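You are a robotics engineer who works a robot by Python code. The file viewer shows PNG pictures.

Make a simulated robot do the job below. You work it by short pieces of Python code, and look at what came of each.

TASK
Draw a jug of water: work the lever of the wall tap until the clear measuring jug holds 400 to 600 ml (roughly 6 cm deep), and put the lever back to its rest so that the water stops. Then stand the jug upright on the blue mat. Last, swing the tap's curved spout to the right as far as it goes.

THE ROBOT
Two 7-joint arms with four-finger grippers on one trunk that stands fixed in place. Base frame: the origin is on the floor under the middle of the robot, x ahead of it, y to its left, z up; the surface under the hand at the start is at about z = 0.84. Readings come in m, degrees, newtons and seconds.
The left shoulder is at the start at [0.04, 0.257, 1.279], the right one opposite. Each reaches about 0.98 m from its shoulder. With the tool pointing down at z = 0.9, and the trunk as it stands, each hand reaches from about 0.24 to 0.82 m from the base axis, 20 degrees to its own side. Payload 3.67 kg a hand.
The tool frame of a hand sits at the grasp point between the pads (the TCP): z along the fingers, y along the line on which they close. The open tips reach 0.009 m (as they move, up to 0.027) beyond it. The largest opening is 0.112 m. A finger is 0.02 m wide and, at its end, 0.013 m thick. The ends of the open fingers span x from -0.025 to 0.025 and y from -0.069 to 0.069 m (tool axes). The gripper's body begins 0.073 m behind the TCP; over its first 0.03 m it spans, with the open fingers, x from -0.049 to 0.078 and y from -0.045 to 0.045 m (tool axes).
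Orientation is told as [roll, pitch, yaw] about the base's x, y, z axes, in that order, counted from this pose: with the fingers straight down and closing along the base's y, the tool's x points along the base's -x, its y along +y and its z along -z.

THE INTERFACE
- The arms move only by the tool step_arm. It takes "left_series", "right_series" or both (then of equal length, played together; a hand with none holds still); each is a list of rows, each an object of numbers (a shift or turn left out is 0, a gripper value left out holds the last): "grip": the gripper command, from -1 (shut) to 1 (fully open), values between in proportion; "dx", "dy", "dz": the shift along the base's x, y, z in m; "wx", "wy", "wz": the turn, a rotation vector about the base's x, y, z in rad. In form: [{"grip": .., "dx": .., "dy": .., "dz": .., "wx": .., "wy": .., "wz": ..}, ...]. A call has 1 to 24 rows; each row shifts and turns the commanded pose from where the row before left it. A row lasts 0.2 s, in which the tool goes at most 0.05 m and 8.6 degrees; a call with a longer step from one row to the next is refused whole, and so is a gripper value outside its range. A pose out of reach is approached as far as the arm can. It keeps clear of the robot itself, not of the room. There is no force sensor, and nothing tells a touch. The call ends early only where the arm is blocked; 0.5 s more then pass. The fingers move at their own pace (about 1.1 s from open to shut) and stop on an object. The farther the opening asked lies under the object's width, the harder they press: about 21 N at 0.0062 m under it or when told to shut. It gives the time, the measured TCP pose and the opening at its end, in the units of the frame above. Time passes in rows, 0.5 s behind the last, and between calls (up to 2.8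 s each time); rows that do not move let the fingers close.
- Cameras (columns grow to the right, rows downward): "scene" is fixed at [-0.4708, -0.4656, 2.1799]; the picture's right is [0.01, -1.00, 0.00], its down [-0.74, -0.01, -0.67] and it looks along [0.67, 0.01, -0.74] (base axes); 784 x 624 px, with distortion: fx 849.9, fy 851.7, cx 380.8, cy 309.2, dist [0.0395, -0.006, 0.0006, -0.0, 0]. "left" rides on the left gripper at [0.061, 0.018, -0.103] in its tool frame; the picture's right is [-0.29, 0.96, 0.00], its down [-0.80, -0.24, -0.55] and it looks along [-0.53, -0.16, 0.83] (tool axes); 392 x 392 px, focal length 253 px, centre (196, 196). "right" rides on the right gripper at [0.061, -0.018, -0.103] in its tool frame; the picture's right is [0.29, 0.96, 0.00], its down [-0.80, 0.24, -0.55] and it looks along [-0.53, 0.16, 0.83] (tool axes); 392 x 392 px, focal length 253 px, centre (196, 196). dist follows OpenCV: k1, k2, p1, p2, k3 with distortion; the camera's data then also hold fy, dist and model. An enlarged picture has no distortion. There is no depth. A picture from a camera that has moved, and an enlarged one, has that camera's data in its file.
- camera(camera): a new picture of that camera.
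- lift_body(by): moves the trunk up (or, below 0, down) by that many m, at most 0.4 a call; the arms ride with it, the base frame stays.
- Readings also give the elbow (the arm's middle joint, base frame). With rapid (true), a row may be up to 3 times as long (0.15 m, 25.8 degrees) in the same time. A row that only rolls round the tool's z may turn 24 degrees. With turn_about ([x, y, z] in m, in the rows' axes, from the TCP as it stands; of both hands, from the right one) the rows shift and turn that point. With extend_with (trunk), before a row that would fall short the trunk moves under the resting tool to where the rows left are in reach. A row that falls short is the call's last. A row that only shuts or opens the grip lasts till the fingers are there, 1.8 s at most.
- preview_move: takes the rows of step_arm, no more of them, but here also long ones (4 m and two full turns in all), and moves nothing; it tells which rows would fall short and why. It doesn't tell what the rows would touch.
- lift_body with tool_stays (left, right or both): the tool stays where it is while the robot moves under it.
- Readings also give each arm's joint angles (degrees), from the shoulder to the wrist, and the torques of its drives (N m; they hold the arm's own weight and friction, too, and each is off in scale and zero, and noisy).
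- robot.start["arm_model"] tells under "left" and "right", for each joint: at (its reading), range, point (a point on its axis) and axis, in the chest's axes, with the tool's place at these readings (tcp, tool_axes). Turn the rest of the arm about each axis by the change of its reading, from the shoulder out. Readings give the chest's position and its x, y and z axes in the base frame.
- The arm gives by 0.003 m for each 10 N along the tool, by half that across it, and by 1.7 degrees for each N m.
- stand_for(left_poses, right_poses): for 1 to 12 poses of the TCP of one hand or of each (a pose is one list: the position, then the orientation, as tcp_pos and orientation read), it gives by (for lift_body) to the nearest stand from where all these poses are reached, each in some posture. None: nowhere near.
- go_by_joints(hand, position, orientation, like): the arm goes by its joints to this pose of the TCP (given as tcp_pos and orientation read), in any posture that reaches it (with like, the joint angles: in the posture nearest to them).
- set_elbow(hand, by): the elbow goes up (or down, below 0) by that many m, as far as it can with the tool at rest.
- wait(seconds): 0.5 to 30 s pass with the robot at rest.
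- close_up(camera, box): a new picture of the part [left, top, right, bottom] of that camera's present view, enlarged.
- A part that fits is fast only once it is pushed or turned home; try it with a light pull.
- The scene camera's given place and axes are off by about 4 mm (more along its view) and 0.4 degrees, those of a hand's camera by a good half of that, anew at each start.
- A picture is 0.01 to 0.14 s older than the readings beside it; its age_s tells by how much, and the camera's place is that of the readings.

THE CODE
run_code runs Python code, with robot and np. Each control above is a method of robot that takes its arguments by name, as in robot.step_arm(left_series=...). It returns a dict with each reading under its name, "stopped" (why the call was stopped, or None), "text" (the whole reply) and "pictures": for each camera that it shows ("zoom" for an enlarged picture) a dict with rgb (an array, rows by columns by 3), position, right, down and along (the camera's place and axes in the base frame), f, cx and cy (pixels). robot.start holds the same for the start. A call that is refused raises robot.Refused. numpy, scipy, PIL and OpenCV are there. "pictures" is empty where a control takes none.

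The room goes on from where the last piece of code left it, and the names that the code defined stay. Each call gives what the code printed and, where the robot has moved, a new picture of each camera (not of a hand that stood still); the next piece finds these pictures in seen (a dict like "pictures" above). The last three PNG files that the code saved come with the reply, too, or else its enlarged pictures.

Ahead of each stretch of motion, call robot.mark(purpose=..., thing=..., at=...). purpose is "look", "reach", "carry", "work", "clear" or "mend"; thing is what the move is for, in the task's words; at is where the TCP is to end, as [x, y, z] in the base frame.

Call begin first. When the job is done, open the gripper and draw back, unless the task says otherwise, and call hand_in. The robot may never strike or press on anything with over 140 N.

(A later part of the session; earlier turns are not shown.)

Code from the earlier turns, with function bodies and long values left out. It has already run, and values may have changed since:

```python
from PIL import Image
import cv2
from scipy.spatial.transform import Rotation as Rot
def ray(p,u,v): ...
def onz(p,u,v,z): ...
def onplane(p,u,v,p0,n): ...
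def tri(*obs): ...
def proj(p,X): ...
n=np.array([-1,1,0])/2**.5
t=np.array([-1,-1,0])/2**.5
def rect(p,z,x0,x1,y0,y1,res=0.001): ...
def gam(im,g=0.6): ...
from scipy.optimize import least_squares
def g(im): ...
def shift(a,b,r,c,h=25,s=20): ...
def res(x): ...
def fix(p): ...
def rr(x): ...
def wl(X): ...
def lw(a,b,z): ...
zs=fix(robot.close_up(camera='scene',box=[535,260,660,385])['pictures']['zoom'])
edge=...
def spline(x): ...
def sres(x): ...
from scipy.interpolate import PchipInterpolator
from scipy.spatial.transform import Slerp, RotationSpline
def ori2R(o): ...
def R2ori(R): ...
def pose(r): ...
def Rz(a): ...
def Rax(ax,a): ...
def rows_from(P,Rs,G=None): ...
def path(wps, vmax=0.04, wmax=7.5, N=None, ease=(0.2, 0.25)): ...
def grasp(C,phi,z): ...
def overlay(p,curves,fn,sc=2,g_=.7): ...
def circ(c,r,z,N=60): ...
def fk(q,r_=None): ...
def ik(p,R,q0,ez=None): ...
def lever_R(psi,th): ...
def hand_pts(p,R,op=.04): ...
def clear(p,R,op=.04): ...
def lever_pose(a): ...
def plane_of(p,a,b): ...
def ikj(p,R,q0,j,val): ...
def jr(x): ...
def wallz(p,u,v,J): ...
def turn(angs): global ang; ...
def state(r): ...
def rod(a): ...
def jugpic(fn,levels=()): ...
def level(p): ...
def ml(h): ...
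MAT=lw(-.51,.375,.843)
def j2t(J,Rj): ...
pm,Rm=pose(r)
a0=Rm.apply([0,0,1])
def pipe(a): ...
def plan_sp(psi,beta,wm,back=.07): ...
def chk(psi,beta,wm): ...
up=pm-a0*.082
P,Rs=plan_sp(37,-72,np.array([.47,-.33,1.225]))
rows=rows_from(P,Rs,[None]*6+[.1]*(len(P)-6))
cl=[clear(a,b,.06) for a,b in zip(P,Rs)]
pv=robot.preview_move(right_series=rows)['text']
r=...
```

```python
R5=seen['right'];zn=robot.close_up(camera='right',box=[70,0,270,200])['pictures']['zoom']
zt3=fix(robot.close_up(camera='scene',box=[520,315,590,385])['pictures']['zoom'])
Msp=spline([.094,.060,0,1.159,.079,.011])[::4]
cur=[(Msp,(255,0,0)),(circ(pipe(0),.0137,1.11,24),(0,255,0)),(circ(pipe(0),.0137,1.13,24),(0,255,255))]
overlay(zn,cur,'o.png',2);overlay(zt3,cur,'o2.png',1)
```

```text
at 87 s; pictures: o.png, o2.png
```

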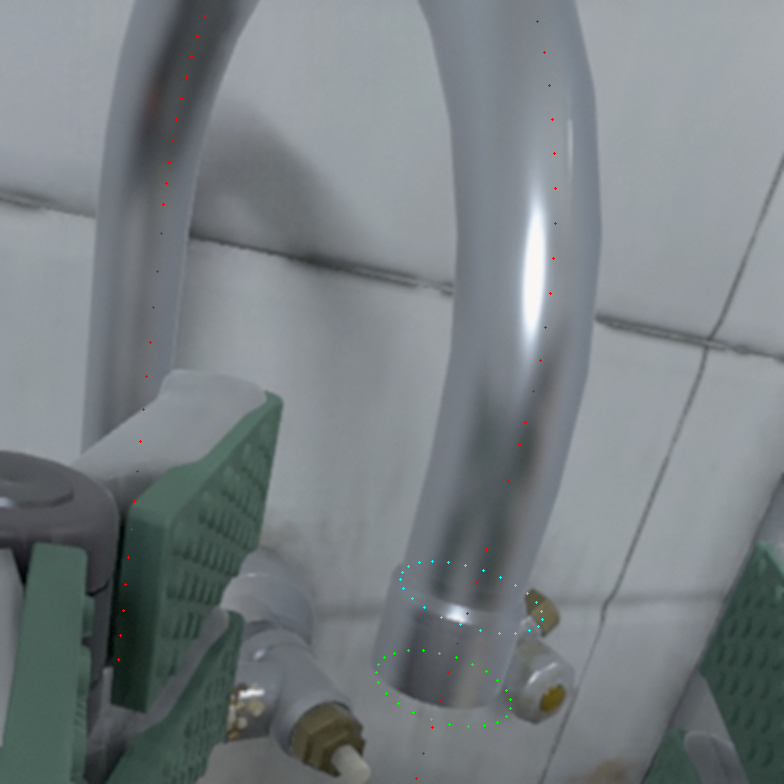

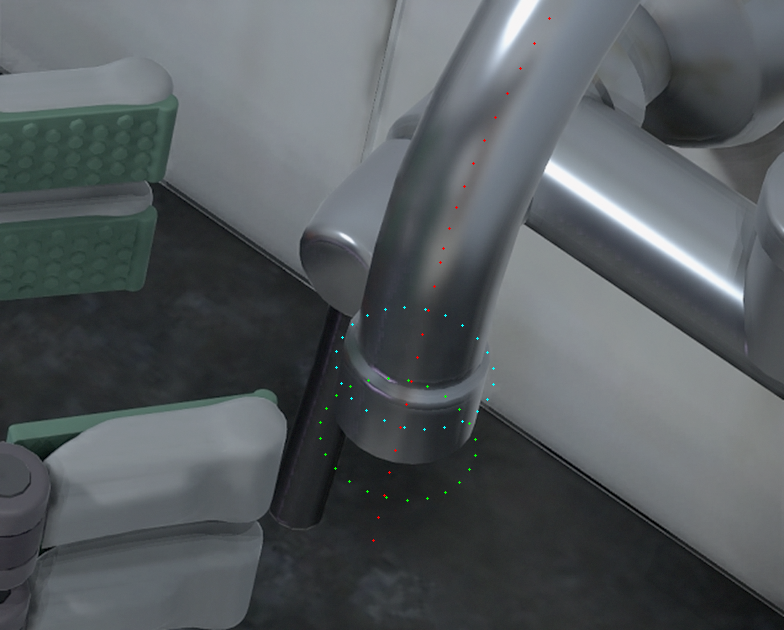

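```python
X,e=tri((zn,219,336.5),(zt3,403,408));print('nozzle',wl(X),e)
X2,e=tri((zn,234,293),(zt3,416,355));print('collar top',wl(X2),e)
edge2=[(85,430),(176,350),(92,250),(188,240),(105,110),(205,130),(457,200),(600,200),(452,330),(590,360),(425,490),(556,500),(410,560),(535,575),(440,70),(590,70)]
def sres2(x):
    P_=spline(x);o=[]
    for p,E_,k in((zs,edge,1),(zn,edge2,2)):
        for uv in E_:
            oo,d=ray(p,uv[0]/k,uv[1]/k);Q=P_-oo;o.append(np.linalg.norm(Q-np.outer(Q@d,d),axis=1).min()-x[5])
    return np.array(o)
s=least_squares(sres2,[.0944,.06,0,1.15,.078,.011],x_scale=[.01,.01,.1,.01,.01,.01]);print(s.x,np.abs(s.fun).max())
print('collar dia',(527-392)/2/zn['f']*((X2-zn['position'])@zn['along']))
HUB=lw(s.x[0],s.x[1],1.143);RS=float(np.linalg.norm((X2-HUB)[:2]));A0=float(np.degrees(np.arctan2((X2-HUB)@t,(X2-HUB)@n)));print(RS,A0)
pm,Rm=pose(r)
def psi_of(a): return float(np.interp(a,[0,20,42,58,90,100],[37,40,39,31,0,-6]))
def sp_pose(a):
    R_=lever_R(psi_of(a),0);return pipe(a+A0)-R_.apply([0,0,.014]),R_
ex=[(pm,Rm)]+[sp_pose(a) for a in np.arange(0,101,5)]
print(robot.preview_move(right_series=rows_from([e[0] for e in ex],[e[1] for e in ex]))['text'])
print(Rm.inv().apply(X2-pm))
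```

```text
nozzle [0.0925 0.2156 1.113 ] [0.0014, 0.0014]
collar top [0.0933 0.2169 1.1315] [0.0002, 0.0002]
[0.0913 0.0549 0.011  1.1515 0.0808 0.0112] 0.001426753872723818
collar dia 0.024997657375053012
0.16200657189715326 0.7144714440290887
every row is in reach
[-0.011  -0.0013  0.0689]
at 87 s; pictures: scene
```

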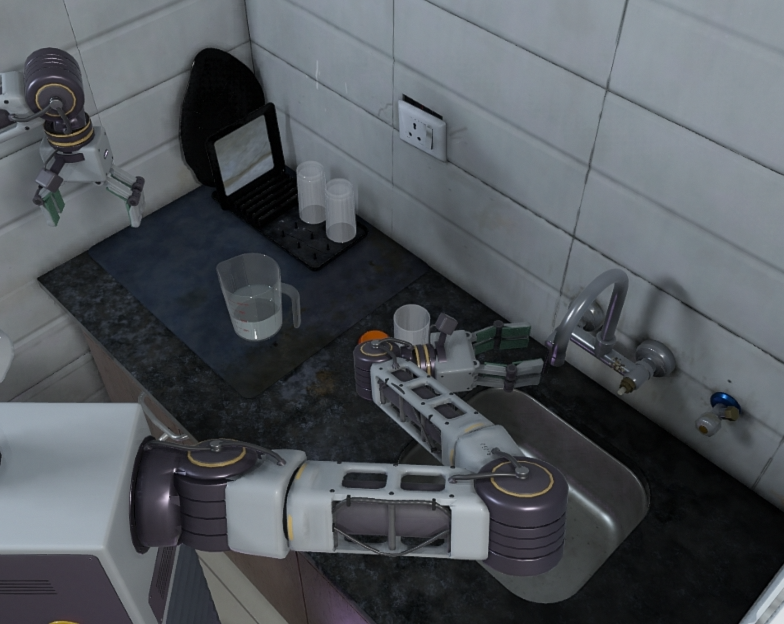

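```python
HUB=lw(.0922,.056,1.141);RS=.161;A0=.4
def sp_pose(a):
    R_=lever_R(psi_of(a),0);return pipe(a+A0)-R_.apply([0,0,.016]),R_
P,Rs=path([(pm,Rm),sp_pose(0)],vmax=.025)
r=robot.step_arm(right_series=rows_from(P,Rs,[None]+[-.15]*(len(P)-1))+[dict(grip=.022/.056-1)]);print(r['right_opening'],r['right_joint torques'])
sa=0.;HS0=robot.camera(camera='right')['pictures']['right']
def swing(angs):
    global sa
    E_=[sp_pose(a) for a in [sa]+list(angs)];sa=angs[-1];return rows_from([e[0] for e in E_],[e[1] for e in E_])
def sstate(r):
    p_,R_=pose(r);e=sp_pose(sa);print('cmd',sa,'err tool',e[1].inv().apply(p_-e[0]),'open',r['right_opening'],'tq',r['right_joint torques'],'q',r['right_joint angles'],r['stopped'])
def spic():
    p=fix(robot.close_up(camera='scene',box=[530,255,730,425])['pictures']['zoom'])
    a_=np.arange(0,111,10);overlay(p,[(np.array([pipe(a)+[0,0,-.028] for a in a_]),(255,255,0)),(spline([.0922,.056,np.radians(sa+A0),1.152,.0805,.011])[::4],(255,0,0))],'o2.png',1)
    H=robot.camera(camera='right')['pictures']['right'];Image.fromarray(np.hstack([gam(HS0['rgb']),gam(H['rgb'])])).save('o.png');return p,H
sstate(r)
robot.mark(purpose='work',thing="tap's curved spout",at=sp_pose(80)[0].tolist())
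r=robot.step_arm(right_series=swing([1,2.5,4]));sstate(r);_=spic()
```

```text
0.0243 [7.42, 9.32, 11.76, 2.34, -1.5, -0.68, -0.07]
cmd 0.0 err tool [-0.0012  0.0005  0.0006] open 0.0243 tq [7.42, 9.32, 11.76, 2.34, -1.5, -0.68, -0.07] q [59.1, 104.3, -84.0, 125.2, -2.2, -103.7, -65.3] None
cmd 4 err tool [-0.0006  0.0008  0.0004] open 0.0243 tq [7.43, 10.53, 11.51, 1.05, -1.55, -0.75, -0.04] q [58.9, 105.5, -84.2, 125.0, -1.7, -102.9, -64.7] None
at 89 s; pictures: scene, right, o2.png, o.png
```

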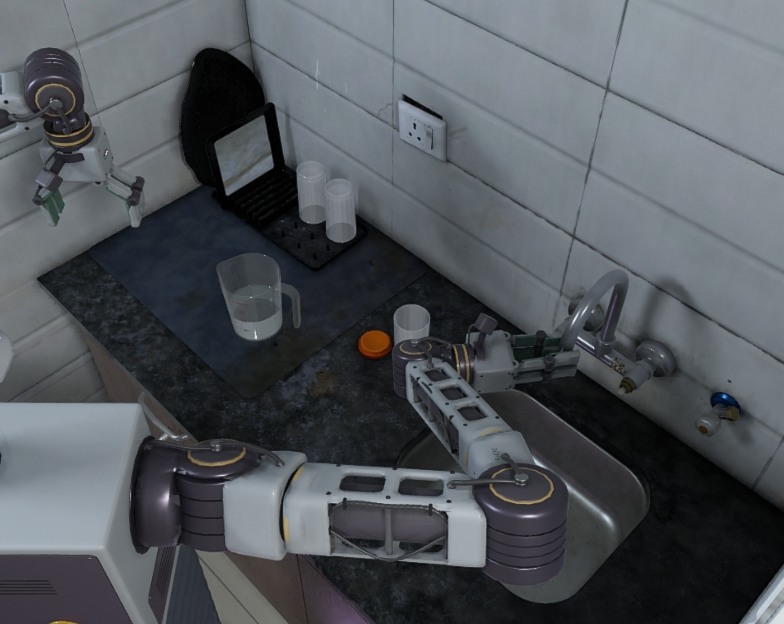

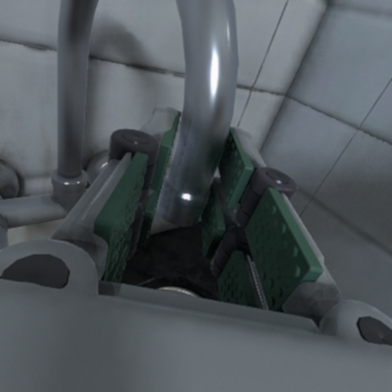

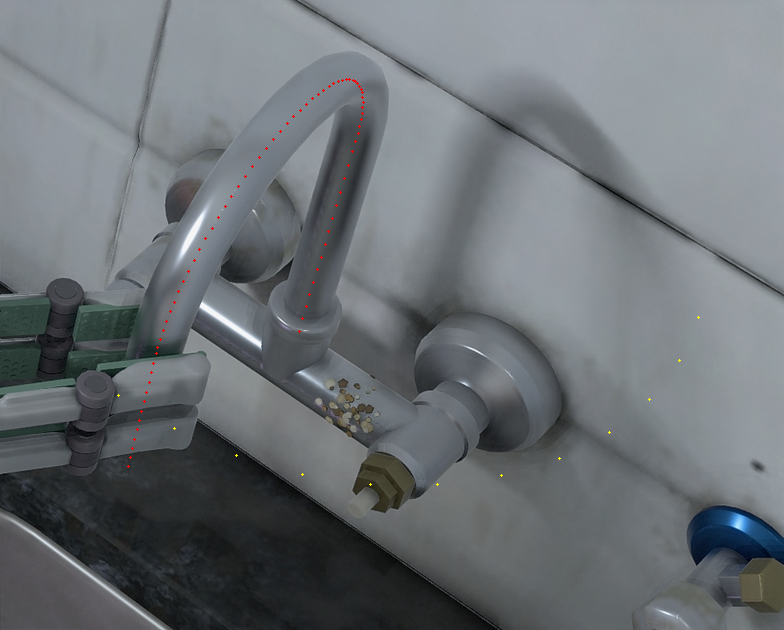

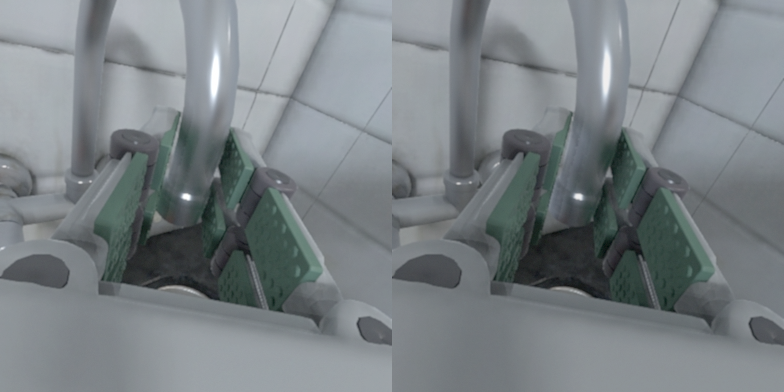

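```python
def nozzle_v(H):
    # row of the nozzle's lower edge in the hand picture
    a=cv2.GaussianBlur(H['rgb'].astype(float).mean(2),(0,0),1)[200:285,170:190].mean(1);d=np.diff(a);return 200+int(np.abs(d[12:]).argmax())+12
print(nozzle_v(HS0))
r=robot.step_arm(right_series=swing([7,11,15,19,22]));sstate(r);p_,H=spic();print(nozzle_v(H))
```

```text
283
cmd 22 err tool [-0.0016  0.0004  0.0017] open 0.024 tq [5.45, 10.94, 11.18, 1.13, -1.45, -1.09, 0.08] q [60.3, 109.7, -86.9, 122.4, -1.7, -98.0, -63.6] None
229
at 91 s; pictures: scene, right, o2.png, o.png
```

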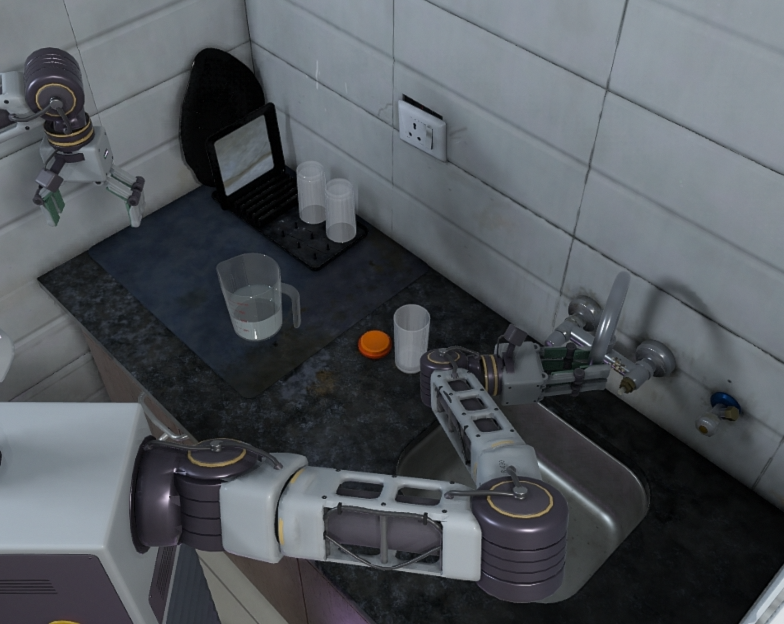

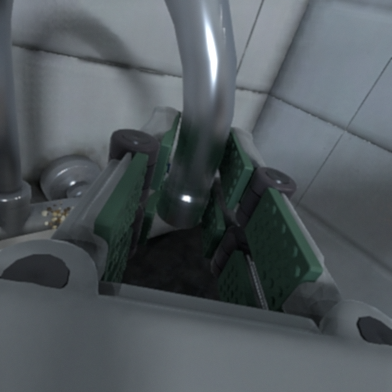

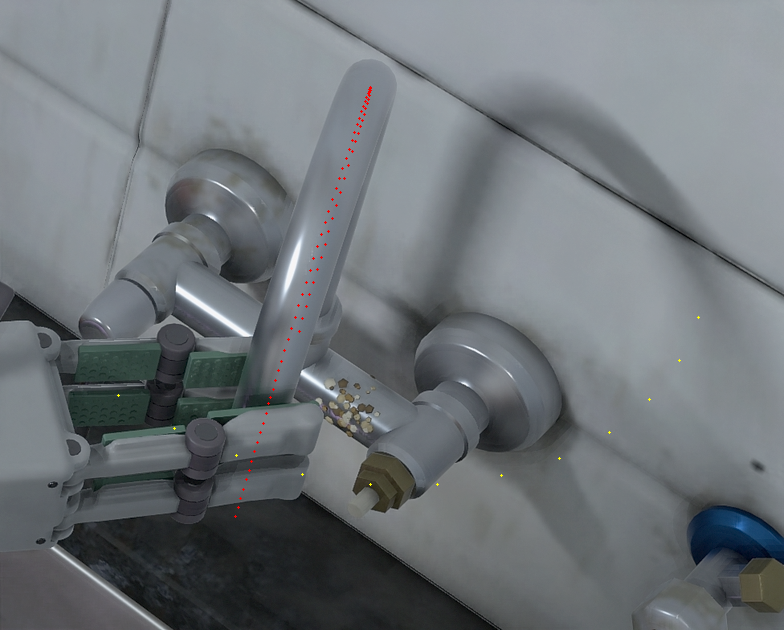

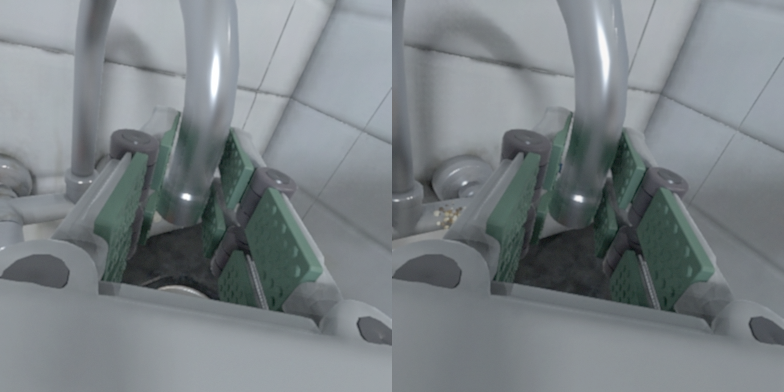

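```python
r=robot.step_arm(right_series=swing([25,29,33,36,38]));sstate(r);p_,H=spic()
```

```text
cmd 38 err tool [-0.0009  0.0004 -0.0013] open 0.024 tq [5.7, 13.9, 13.58, 0.52, -1.93, -1.4, 0.32] q [59.1, 112.3, -87.1, 118.3, -2.0, -91.0, -62.1] None
at 92 s; pictures: scene, right, o2.png, o.png
```

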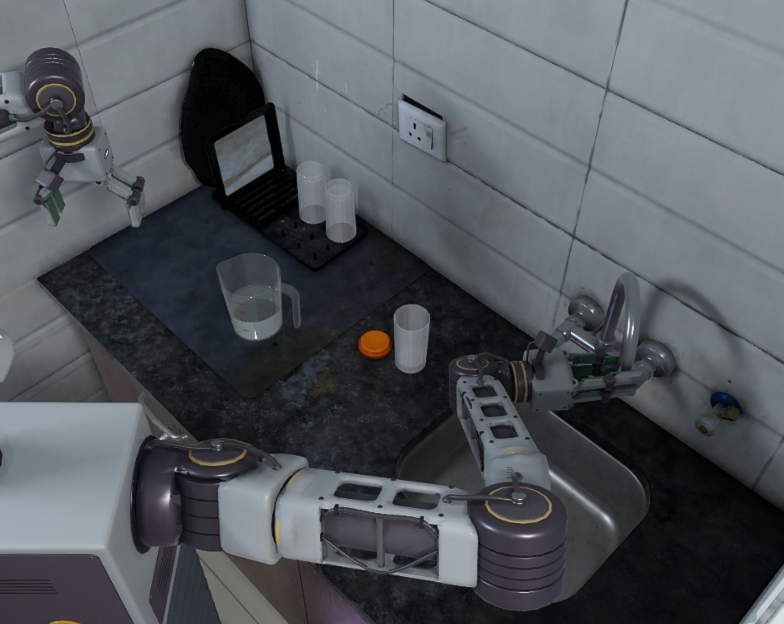

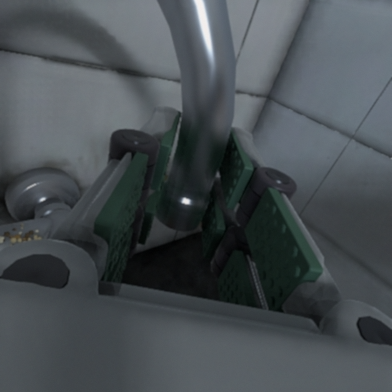

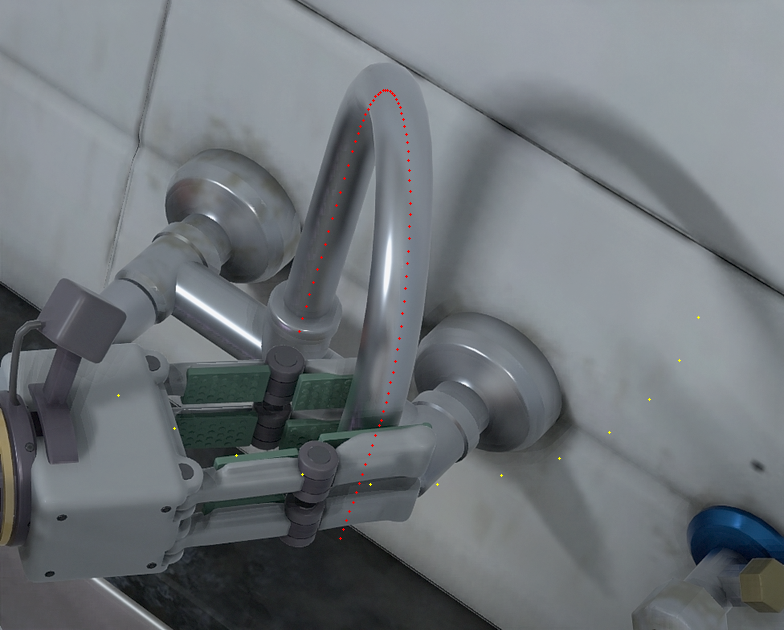

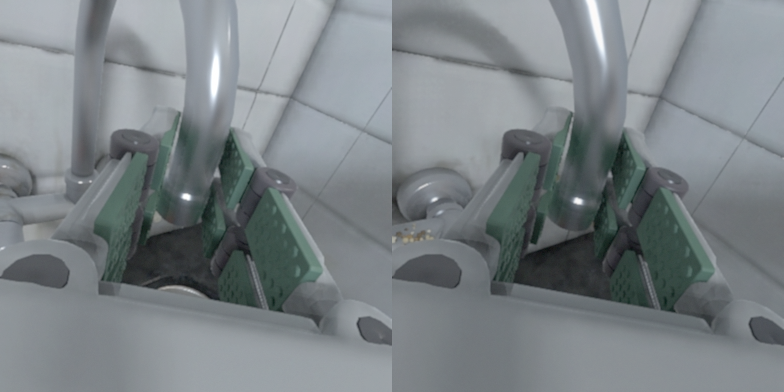

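```python
r=robot.step_arm(right_series=swing([40,43,46,48]));sstate(r);p_,H=spic()
```

```text
cmd 48 err tool [-0.0002 -0.0006  0.0001] open 0.024 tq [5.06, 13.0, 12.79, -1.15, -1.37, -1.21, 0.22] q [58.2, 114.5, -87.3, 115.7, -3.5, -83.3, -60.6] None
at 94 s; pictures: scene, right, o2.png, o.png
```

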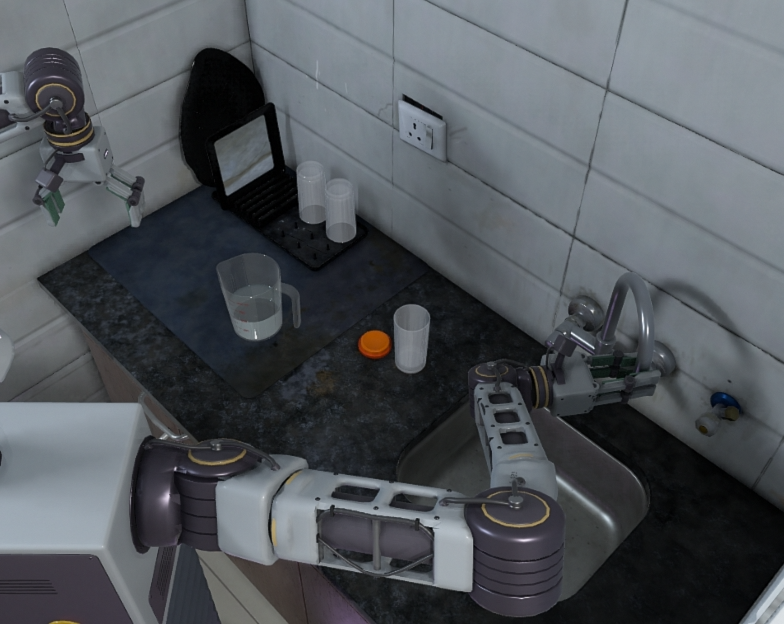

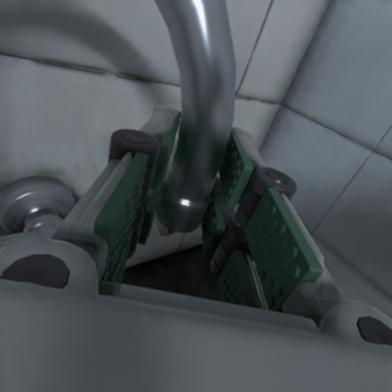

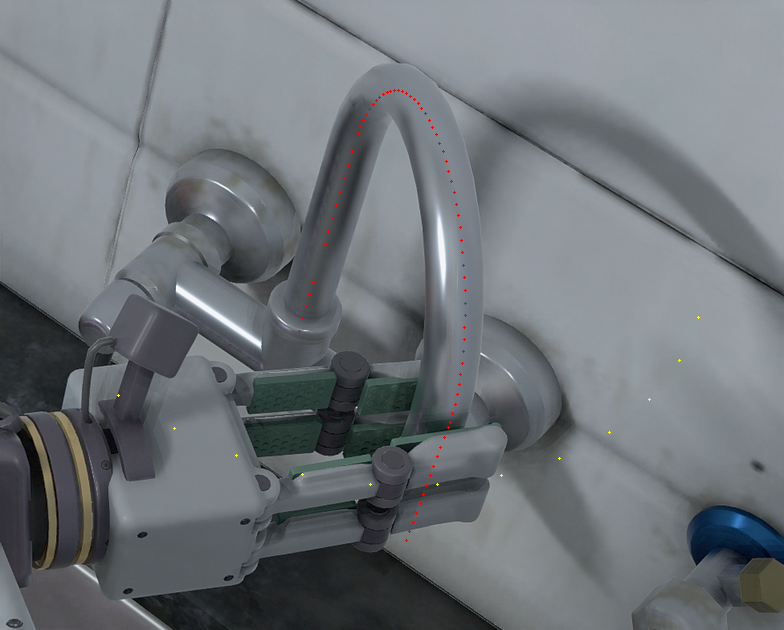

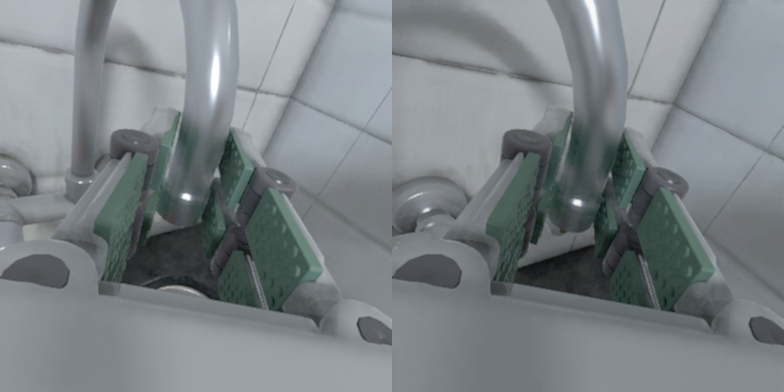

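```python
r=robot.step_arm(right_series=swing([51,54.5,58,60.5,62]));sstate(r);p_,H=spic()
```

```text
cmd 62 err tool [-0.0006 -0.0032 -0.0017] open 0.024 tq [2.23, 16.22, 11.49, -3.02, -0.96, -1.73, 0.14] q [58.9, 116.9, -90.1, 110.6, -10.1, -68.7, -56.5] None
at 95 s; pictures: scene, right, o2.png, o.png
```

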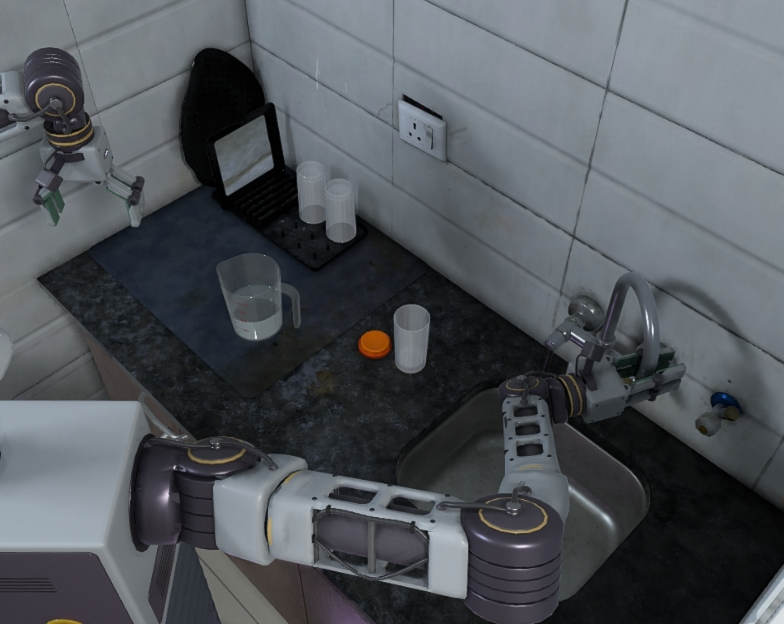

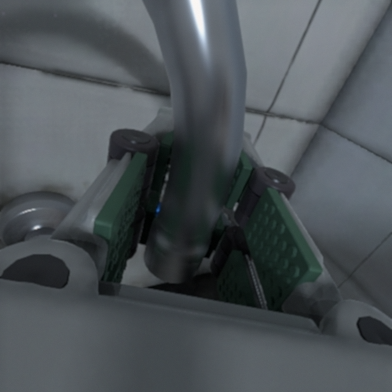

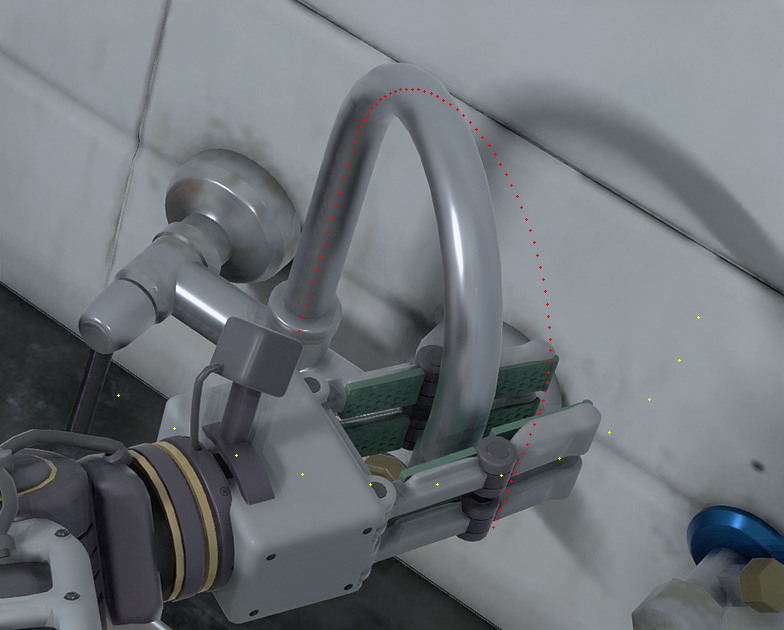

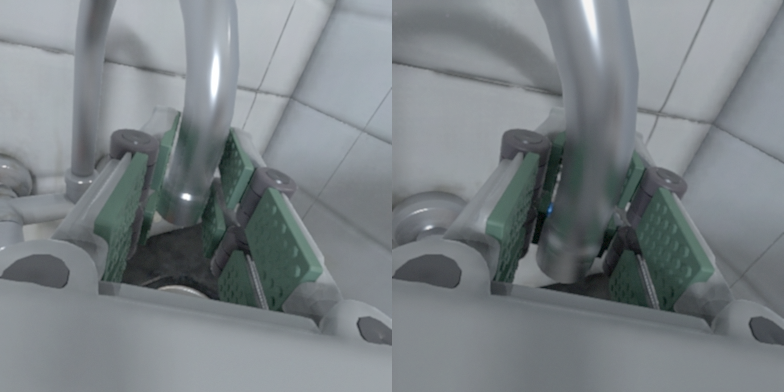

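```python
def spout_angle(p,edge):
    def f(x):
        P_=spline([.0922,.056,np.radians(x[0]),1.152,.0805,.011]);o=[]
        for uv in edge:
            oo,d=ray(p,*uv);Q=P_-oo;o.append(np.linalg.norm(Q-np.outer(Q@d,d),axis=1).min()-.0112)
        return o
    s=least_squares(f,[50.],diff_step=1e-3);return s.x,s.fun
print(spout_angle(p_,[(501,280),(444,280),(496,220),(438,220),(497,360),(441,360),(480,160)]))
SPa=p_;tq1=np.array(r['right_joint torques']);q=np.array(r['right_joint angles']);pl=pose(r)
r=robot.step_arm(right_series=[dict(grip=-.1)]);sstate(r)
tq0=np.array(r['right_joint torques'])
J=np.array([(fk(q+np.eye(7)[i]*.01)[0]-fk(q)[0])/np.radians(.01) for i in range(7)])
F=np.linalg.lstsq(J,tq1-tq0,rcond=None)[0];print(tq1-tq0,'F tool',pl[1].inv().apply(F),'shift',pl[1].inv().apply(pose(r)[0]-pl[0]))
p_,H=spic()
```

```text
(array([49.7895]), array([-0.0001, -0.0005,  0.0005, -0.0009, -0.0011,  0.0002, -0.0001]))
cmd 62 err tool [-0.002  -0.0012  0.0003] open 0.0508 tq [3.08, 12.33, 12.35, -0.56, -1.38, -0.91, 0.0] q [58.8, 117.1, -90.1, 110.6, -10.1, -68.5, -56.4] None
[-0.85  3.89 -0.86 -2.46  0.42 -0.82  0.14] F tool [0.6909 5.6664 0.8376] shift [-0.0014  0.002   0.002 ]
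at 96 s; pictures: scene, right, o2.png, o.png
```

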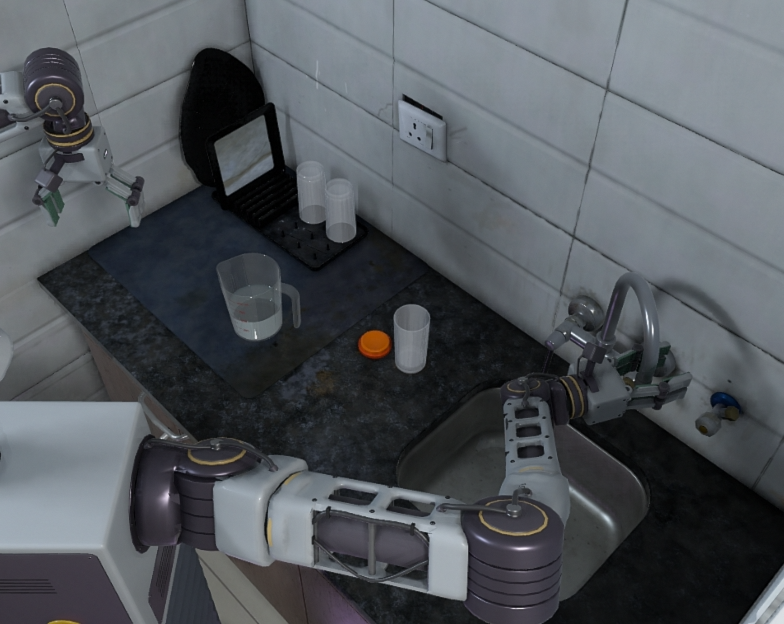

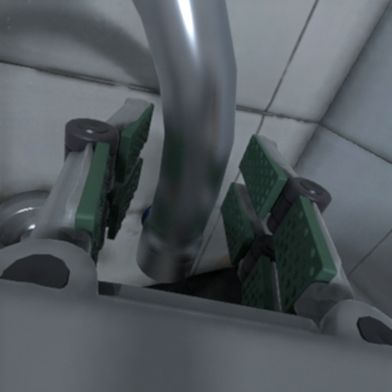

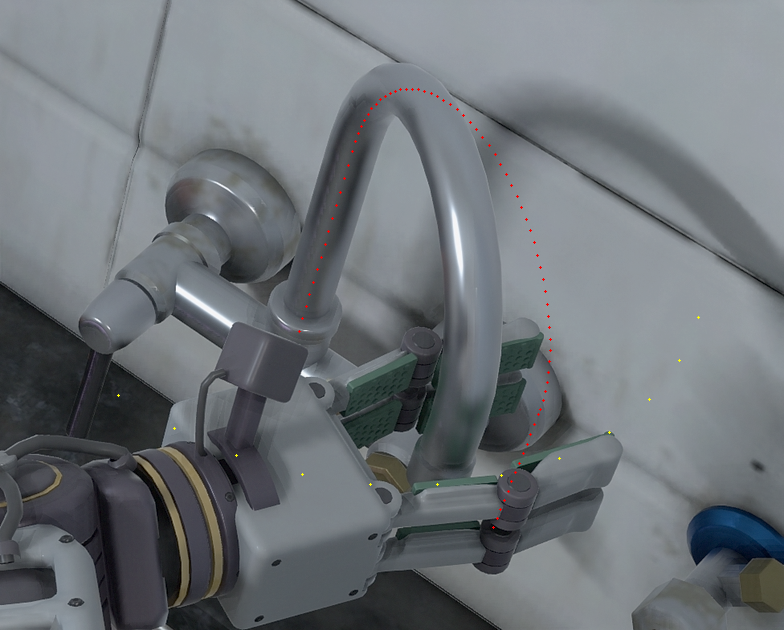

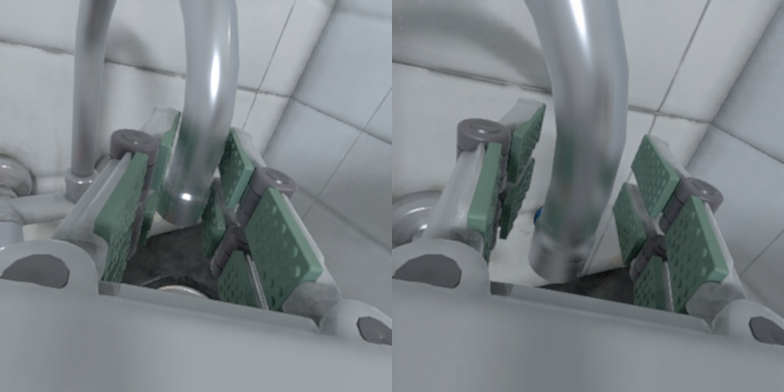

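```python
robot.mark(purpose='work',thing="tap's curved spout",at=sp_pose(53)[0].tolist())
r=robot.step_arm(right_series=swing([58,53,49.4])+[dict(grip=-1)]);sstate(r)
HS0=robot.camera(camera='right')['pictures']['right'];tq0=np.array(r['right_joint torques'])
r=robot.step_arm(right_series=swing([50.6,51.8,53]));sstate(r)
q=np.array(r['right_joint angles']);J=np.array([(fk(q+np.eye(7)[i]*.01)[0]-fk(q)[0])/np.radians(.01) for i in range(7)])
print('F tool',pose(r)[1].inv().apply(np.linalg.lstsq(J,np.array(r['right_joint torques'])-tq0,rcond=None)[0]))
p_,H=spic()
def edges(p,v):
    a=cv2.GaussianBlur(p['rgb'].astype(float).mean(2),(0,0),1.2)[v,420:560];d=np.abs(np.diff(a));return [420+int(i) for i in np.argsort(-d)[:6]]
print(edges(SPa,260),edges(p_,260))
```

```text
cmd 49.4 err tool [ 0.0003 -0.0004  0.0013] open 0.0243 tq [3.66, 11.17, 12.38, 0.64, -1.66, -0.47, 0.18] q [59.1, 114.5, -88.4, 114.9, -4.1, -81.7, -60.6] None
cmd 53 err tool [-0.0008 -0.0007 -0.0088] open 0.0239 tq [4.05, 13.86, 13.48, -5.59, -2.12, -0.43, 0.43] q [58.7, 115.3, -88.6, 114.6, -4.7, -78.9, -60.1] None
F tool [ 0.2921 -1.4099 17.1012]
[462, 456, 463, 457, 455, 461] [462, 456, 463, 455, 457, 461]
at 99 s; pictures: scene, right, o2.png, o.png
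```

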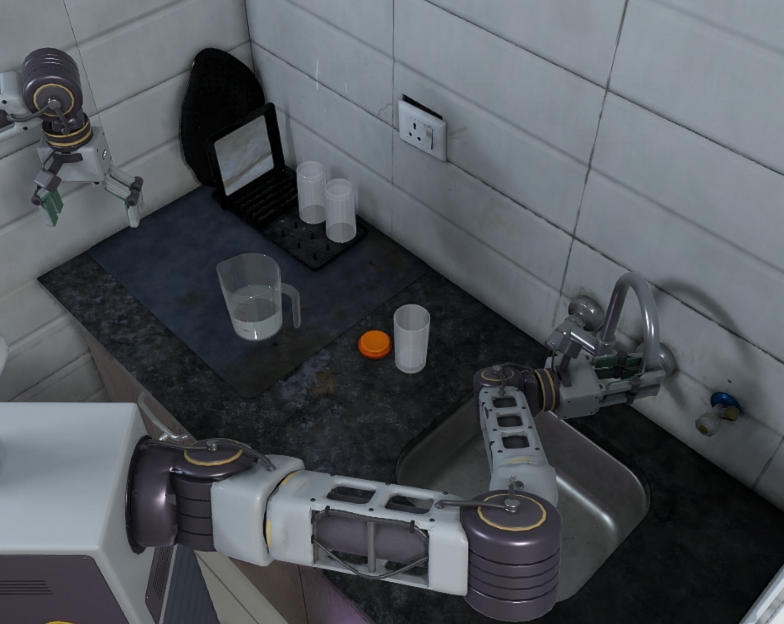

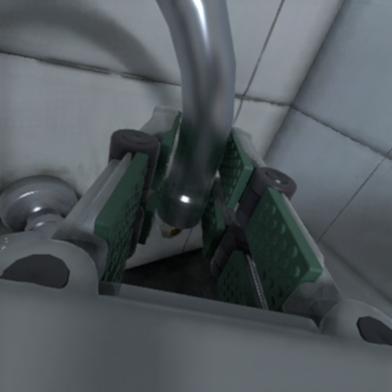

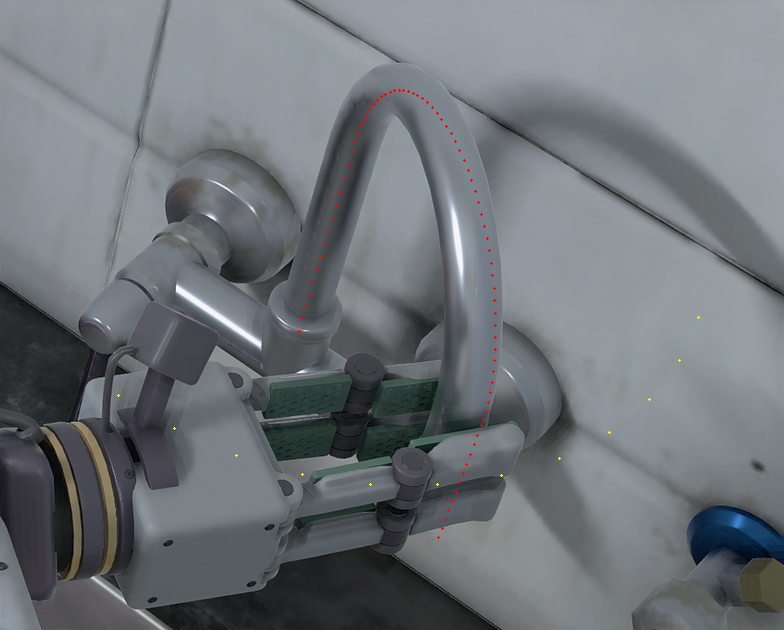

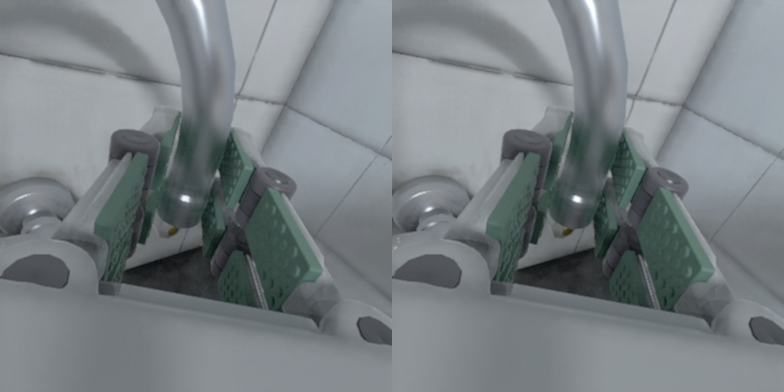

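```python
e0=sp_pose(53);e1=sp_pose(51);aa=e1[1].apply([0,0,1]);end=e1[0]-aa*.14
rows=rows_from([e0[0],e1[0]],[e0[1],e1[1]])+[dict(grip=.3)]
P,Rs=path([e1,(end,e1[1])],vmax=.04);rows+=rows_from(P,Rs,[None]+[1.]*(len(P)-1))
pv=robot.preview_move(right_series=rows)['text'];print(pv)
if 'every row' in pv:
    robot.mark(purpose='clear',thing="tap's curved spout",at=end.tolist())
    r=robot.step_arm(right_series=rows);print(r['text'])
pf=fix(robot.close_up(camera='scene',box=[530,255,730,425])['pictures']['zoom']);print(edges(pf,260))
overlay(pf,[(rod(0),(255,0,0))],'o2.png',1)
jf=fix(robot.close_up(camera='scene',box=[200,240,320,350])['pictures']['zoom'])
overlay(jf,[(circ(MAT,.0525,.842+.064,50),(255,255,0))],'o.png',1)
```

```text
every row is in reach
time: 100.9
left_tcp_pos: [0.5081, -0.0124, 1.3101]
left_orientation: [0.0, 0.0, 0.1]
left_opening: 0.1121
left_joint angles: [112.1, 19.2, -81.9, 86.5, -69.4, 105.9, -108.2]
left_joint torques: [22.74, 2.3, 11.11, -5.25, 0.01, 0.09, -0.08]
left_elbow: [0.3586, 0.3415, 1.4139]
right_tcp_pos: [0.3063, -0.7065, 1.1401]
right_orientation: [50.9, 89.7, 151.7]
right_opening: 0.1119
right_joint angles: [58.9, 116.5, -90.6, 135.4, -5.9, -99.6, -60.0]
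right_joint torques: [2.87, 9.28, 10.73, 1.33, -1.47, -0.81, 0.03]
right_elbow: [-0.0716, -0.5842, 1.3444]
right joints allow a turn about the tool's z of: [280.0, -160.0]
trunk travel left (down, up): [-0.399, 0.115]
chest position: [0.0049, -0.0027, 1.2795]
chest axes: [[1.0, 0.0, -0.0033], [0.0, 1.0, 0.0019], [0.0033, -0.0019, 1.0]]
[462, 456, 463, 457, 455, 461]
at 101 s; pictures: scene, right, o2.png, o.png
```

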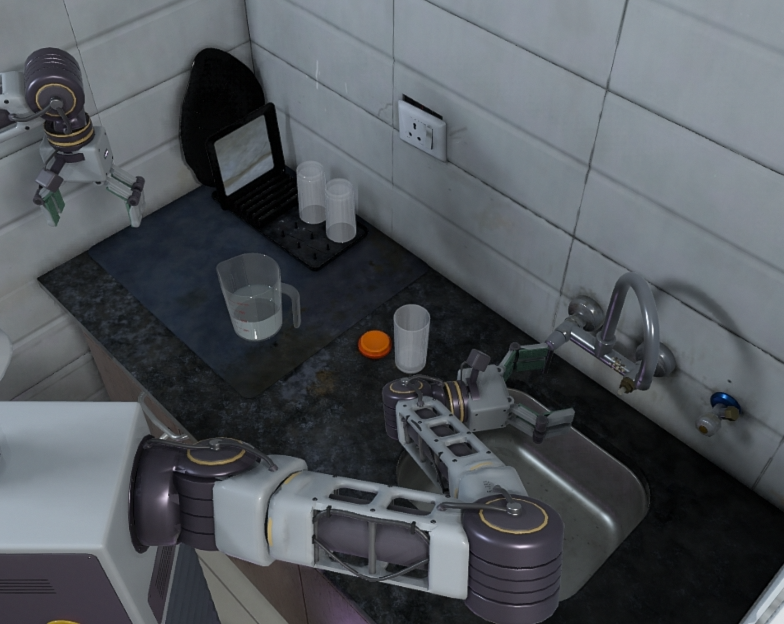

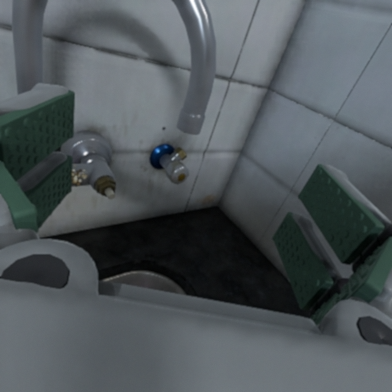

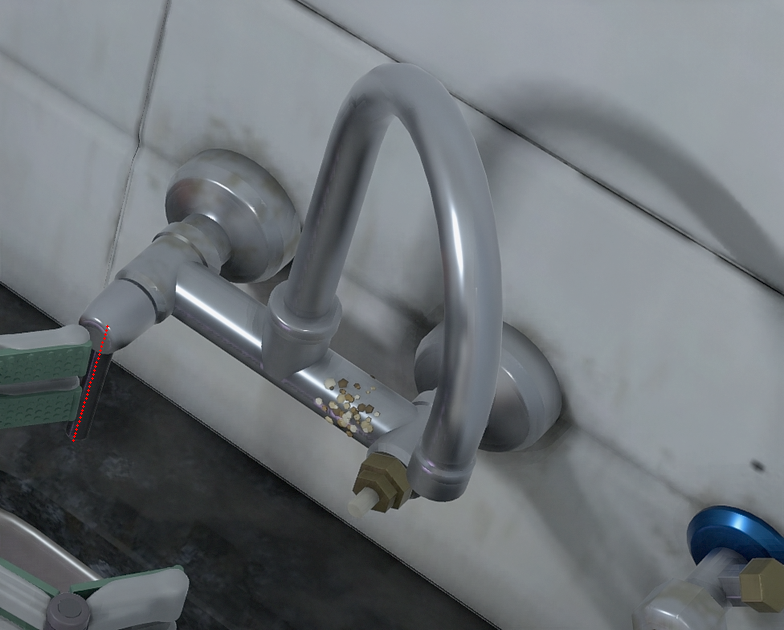

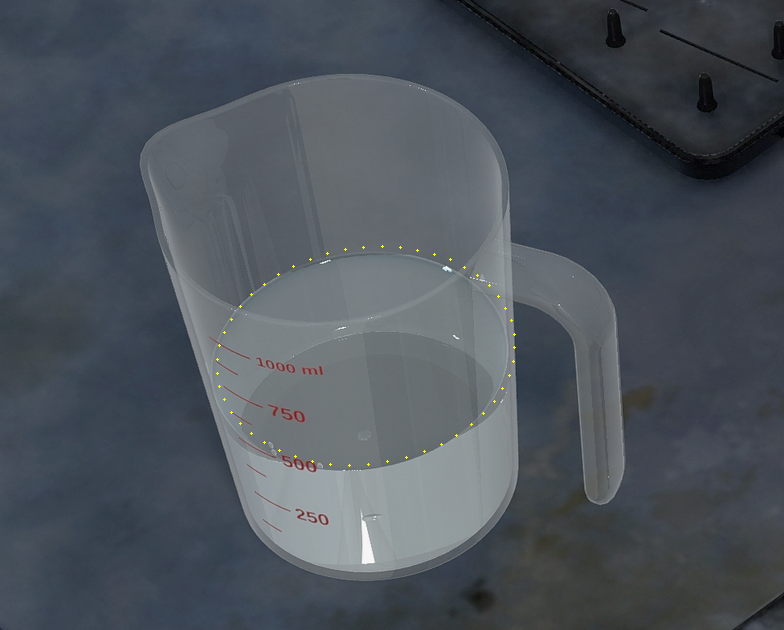

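Request:
hand_in()

```text
Handed in.
```

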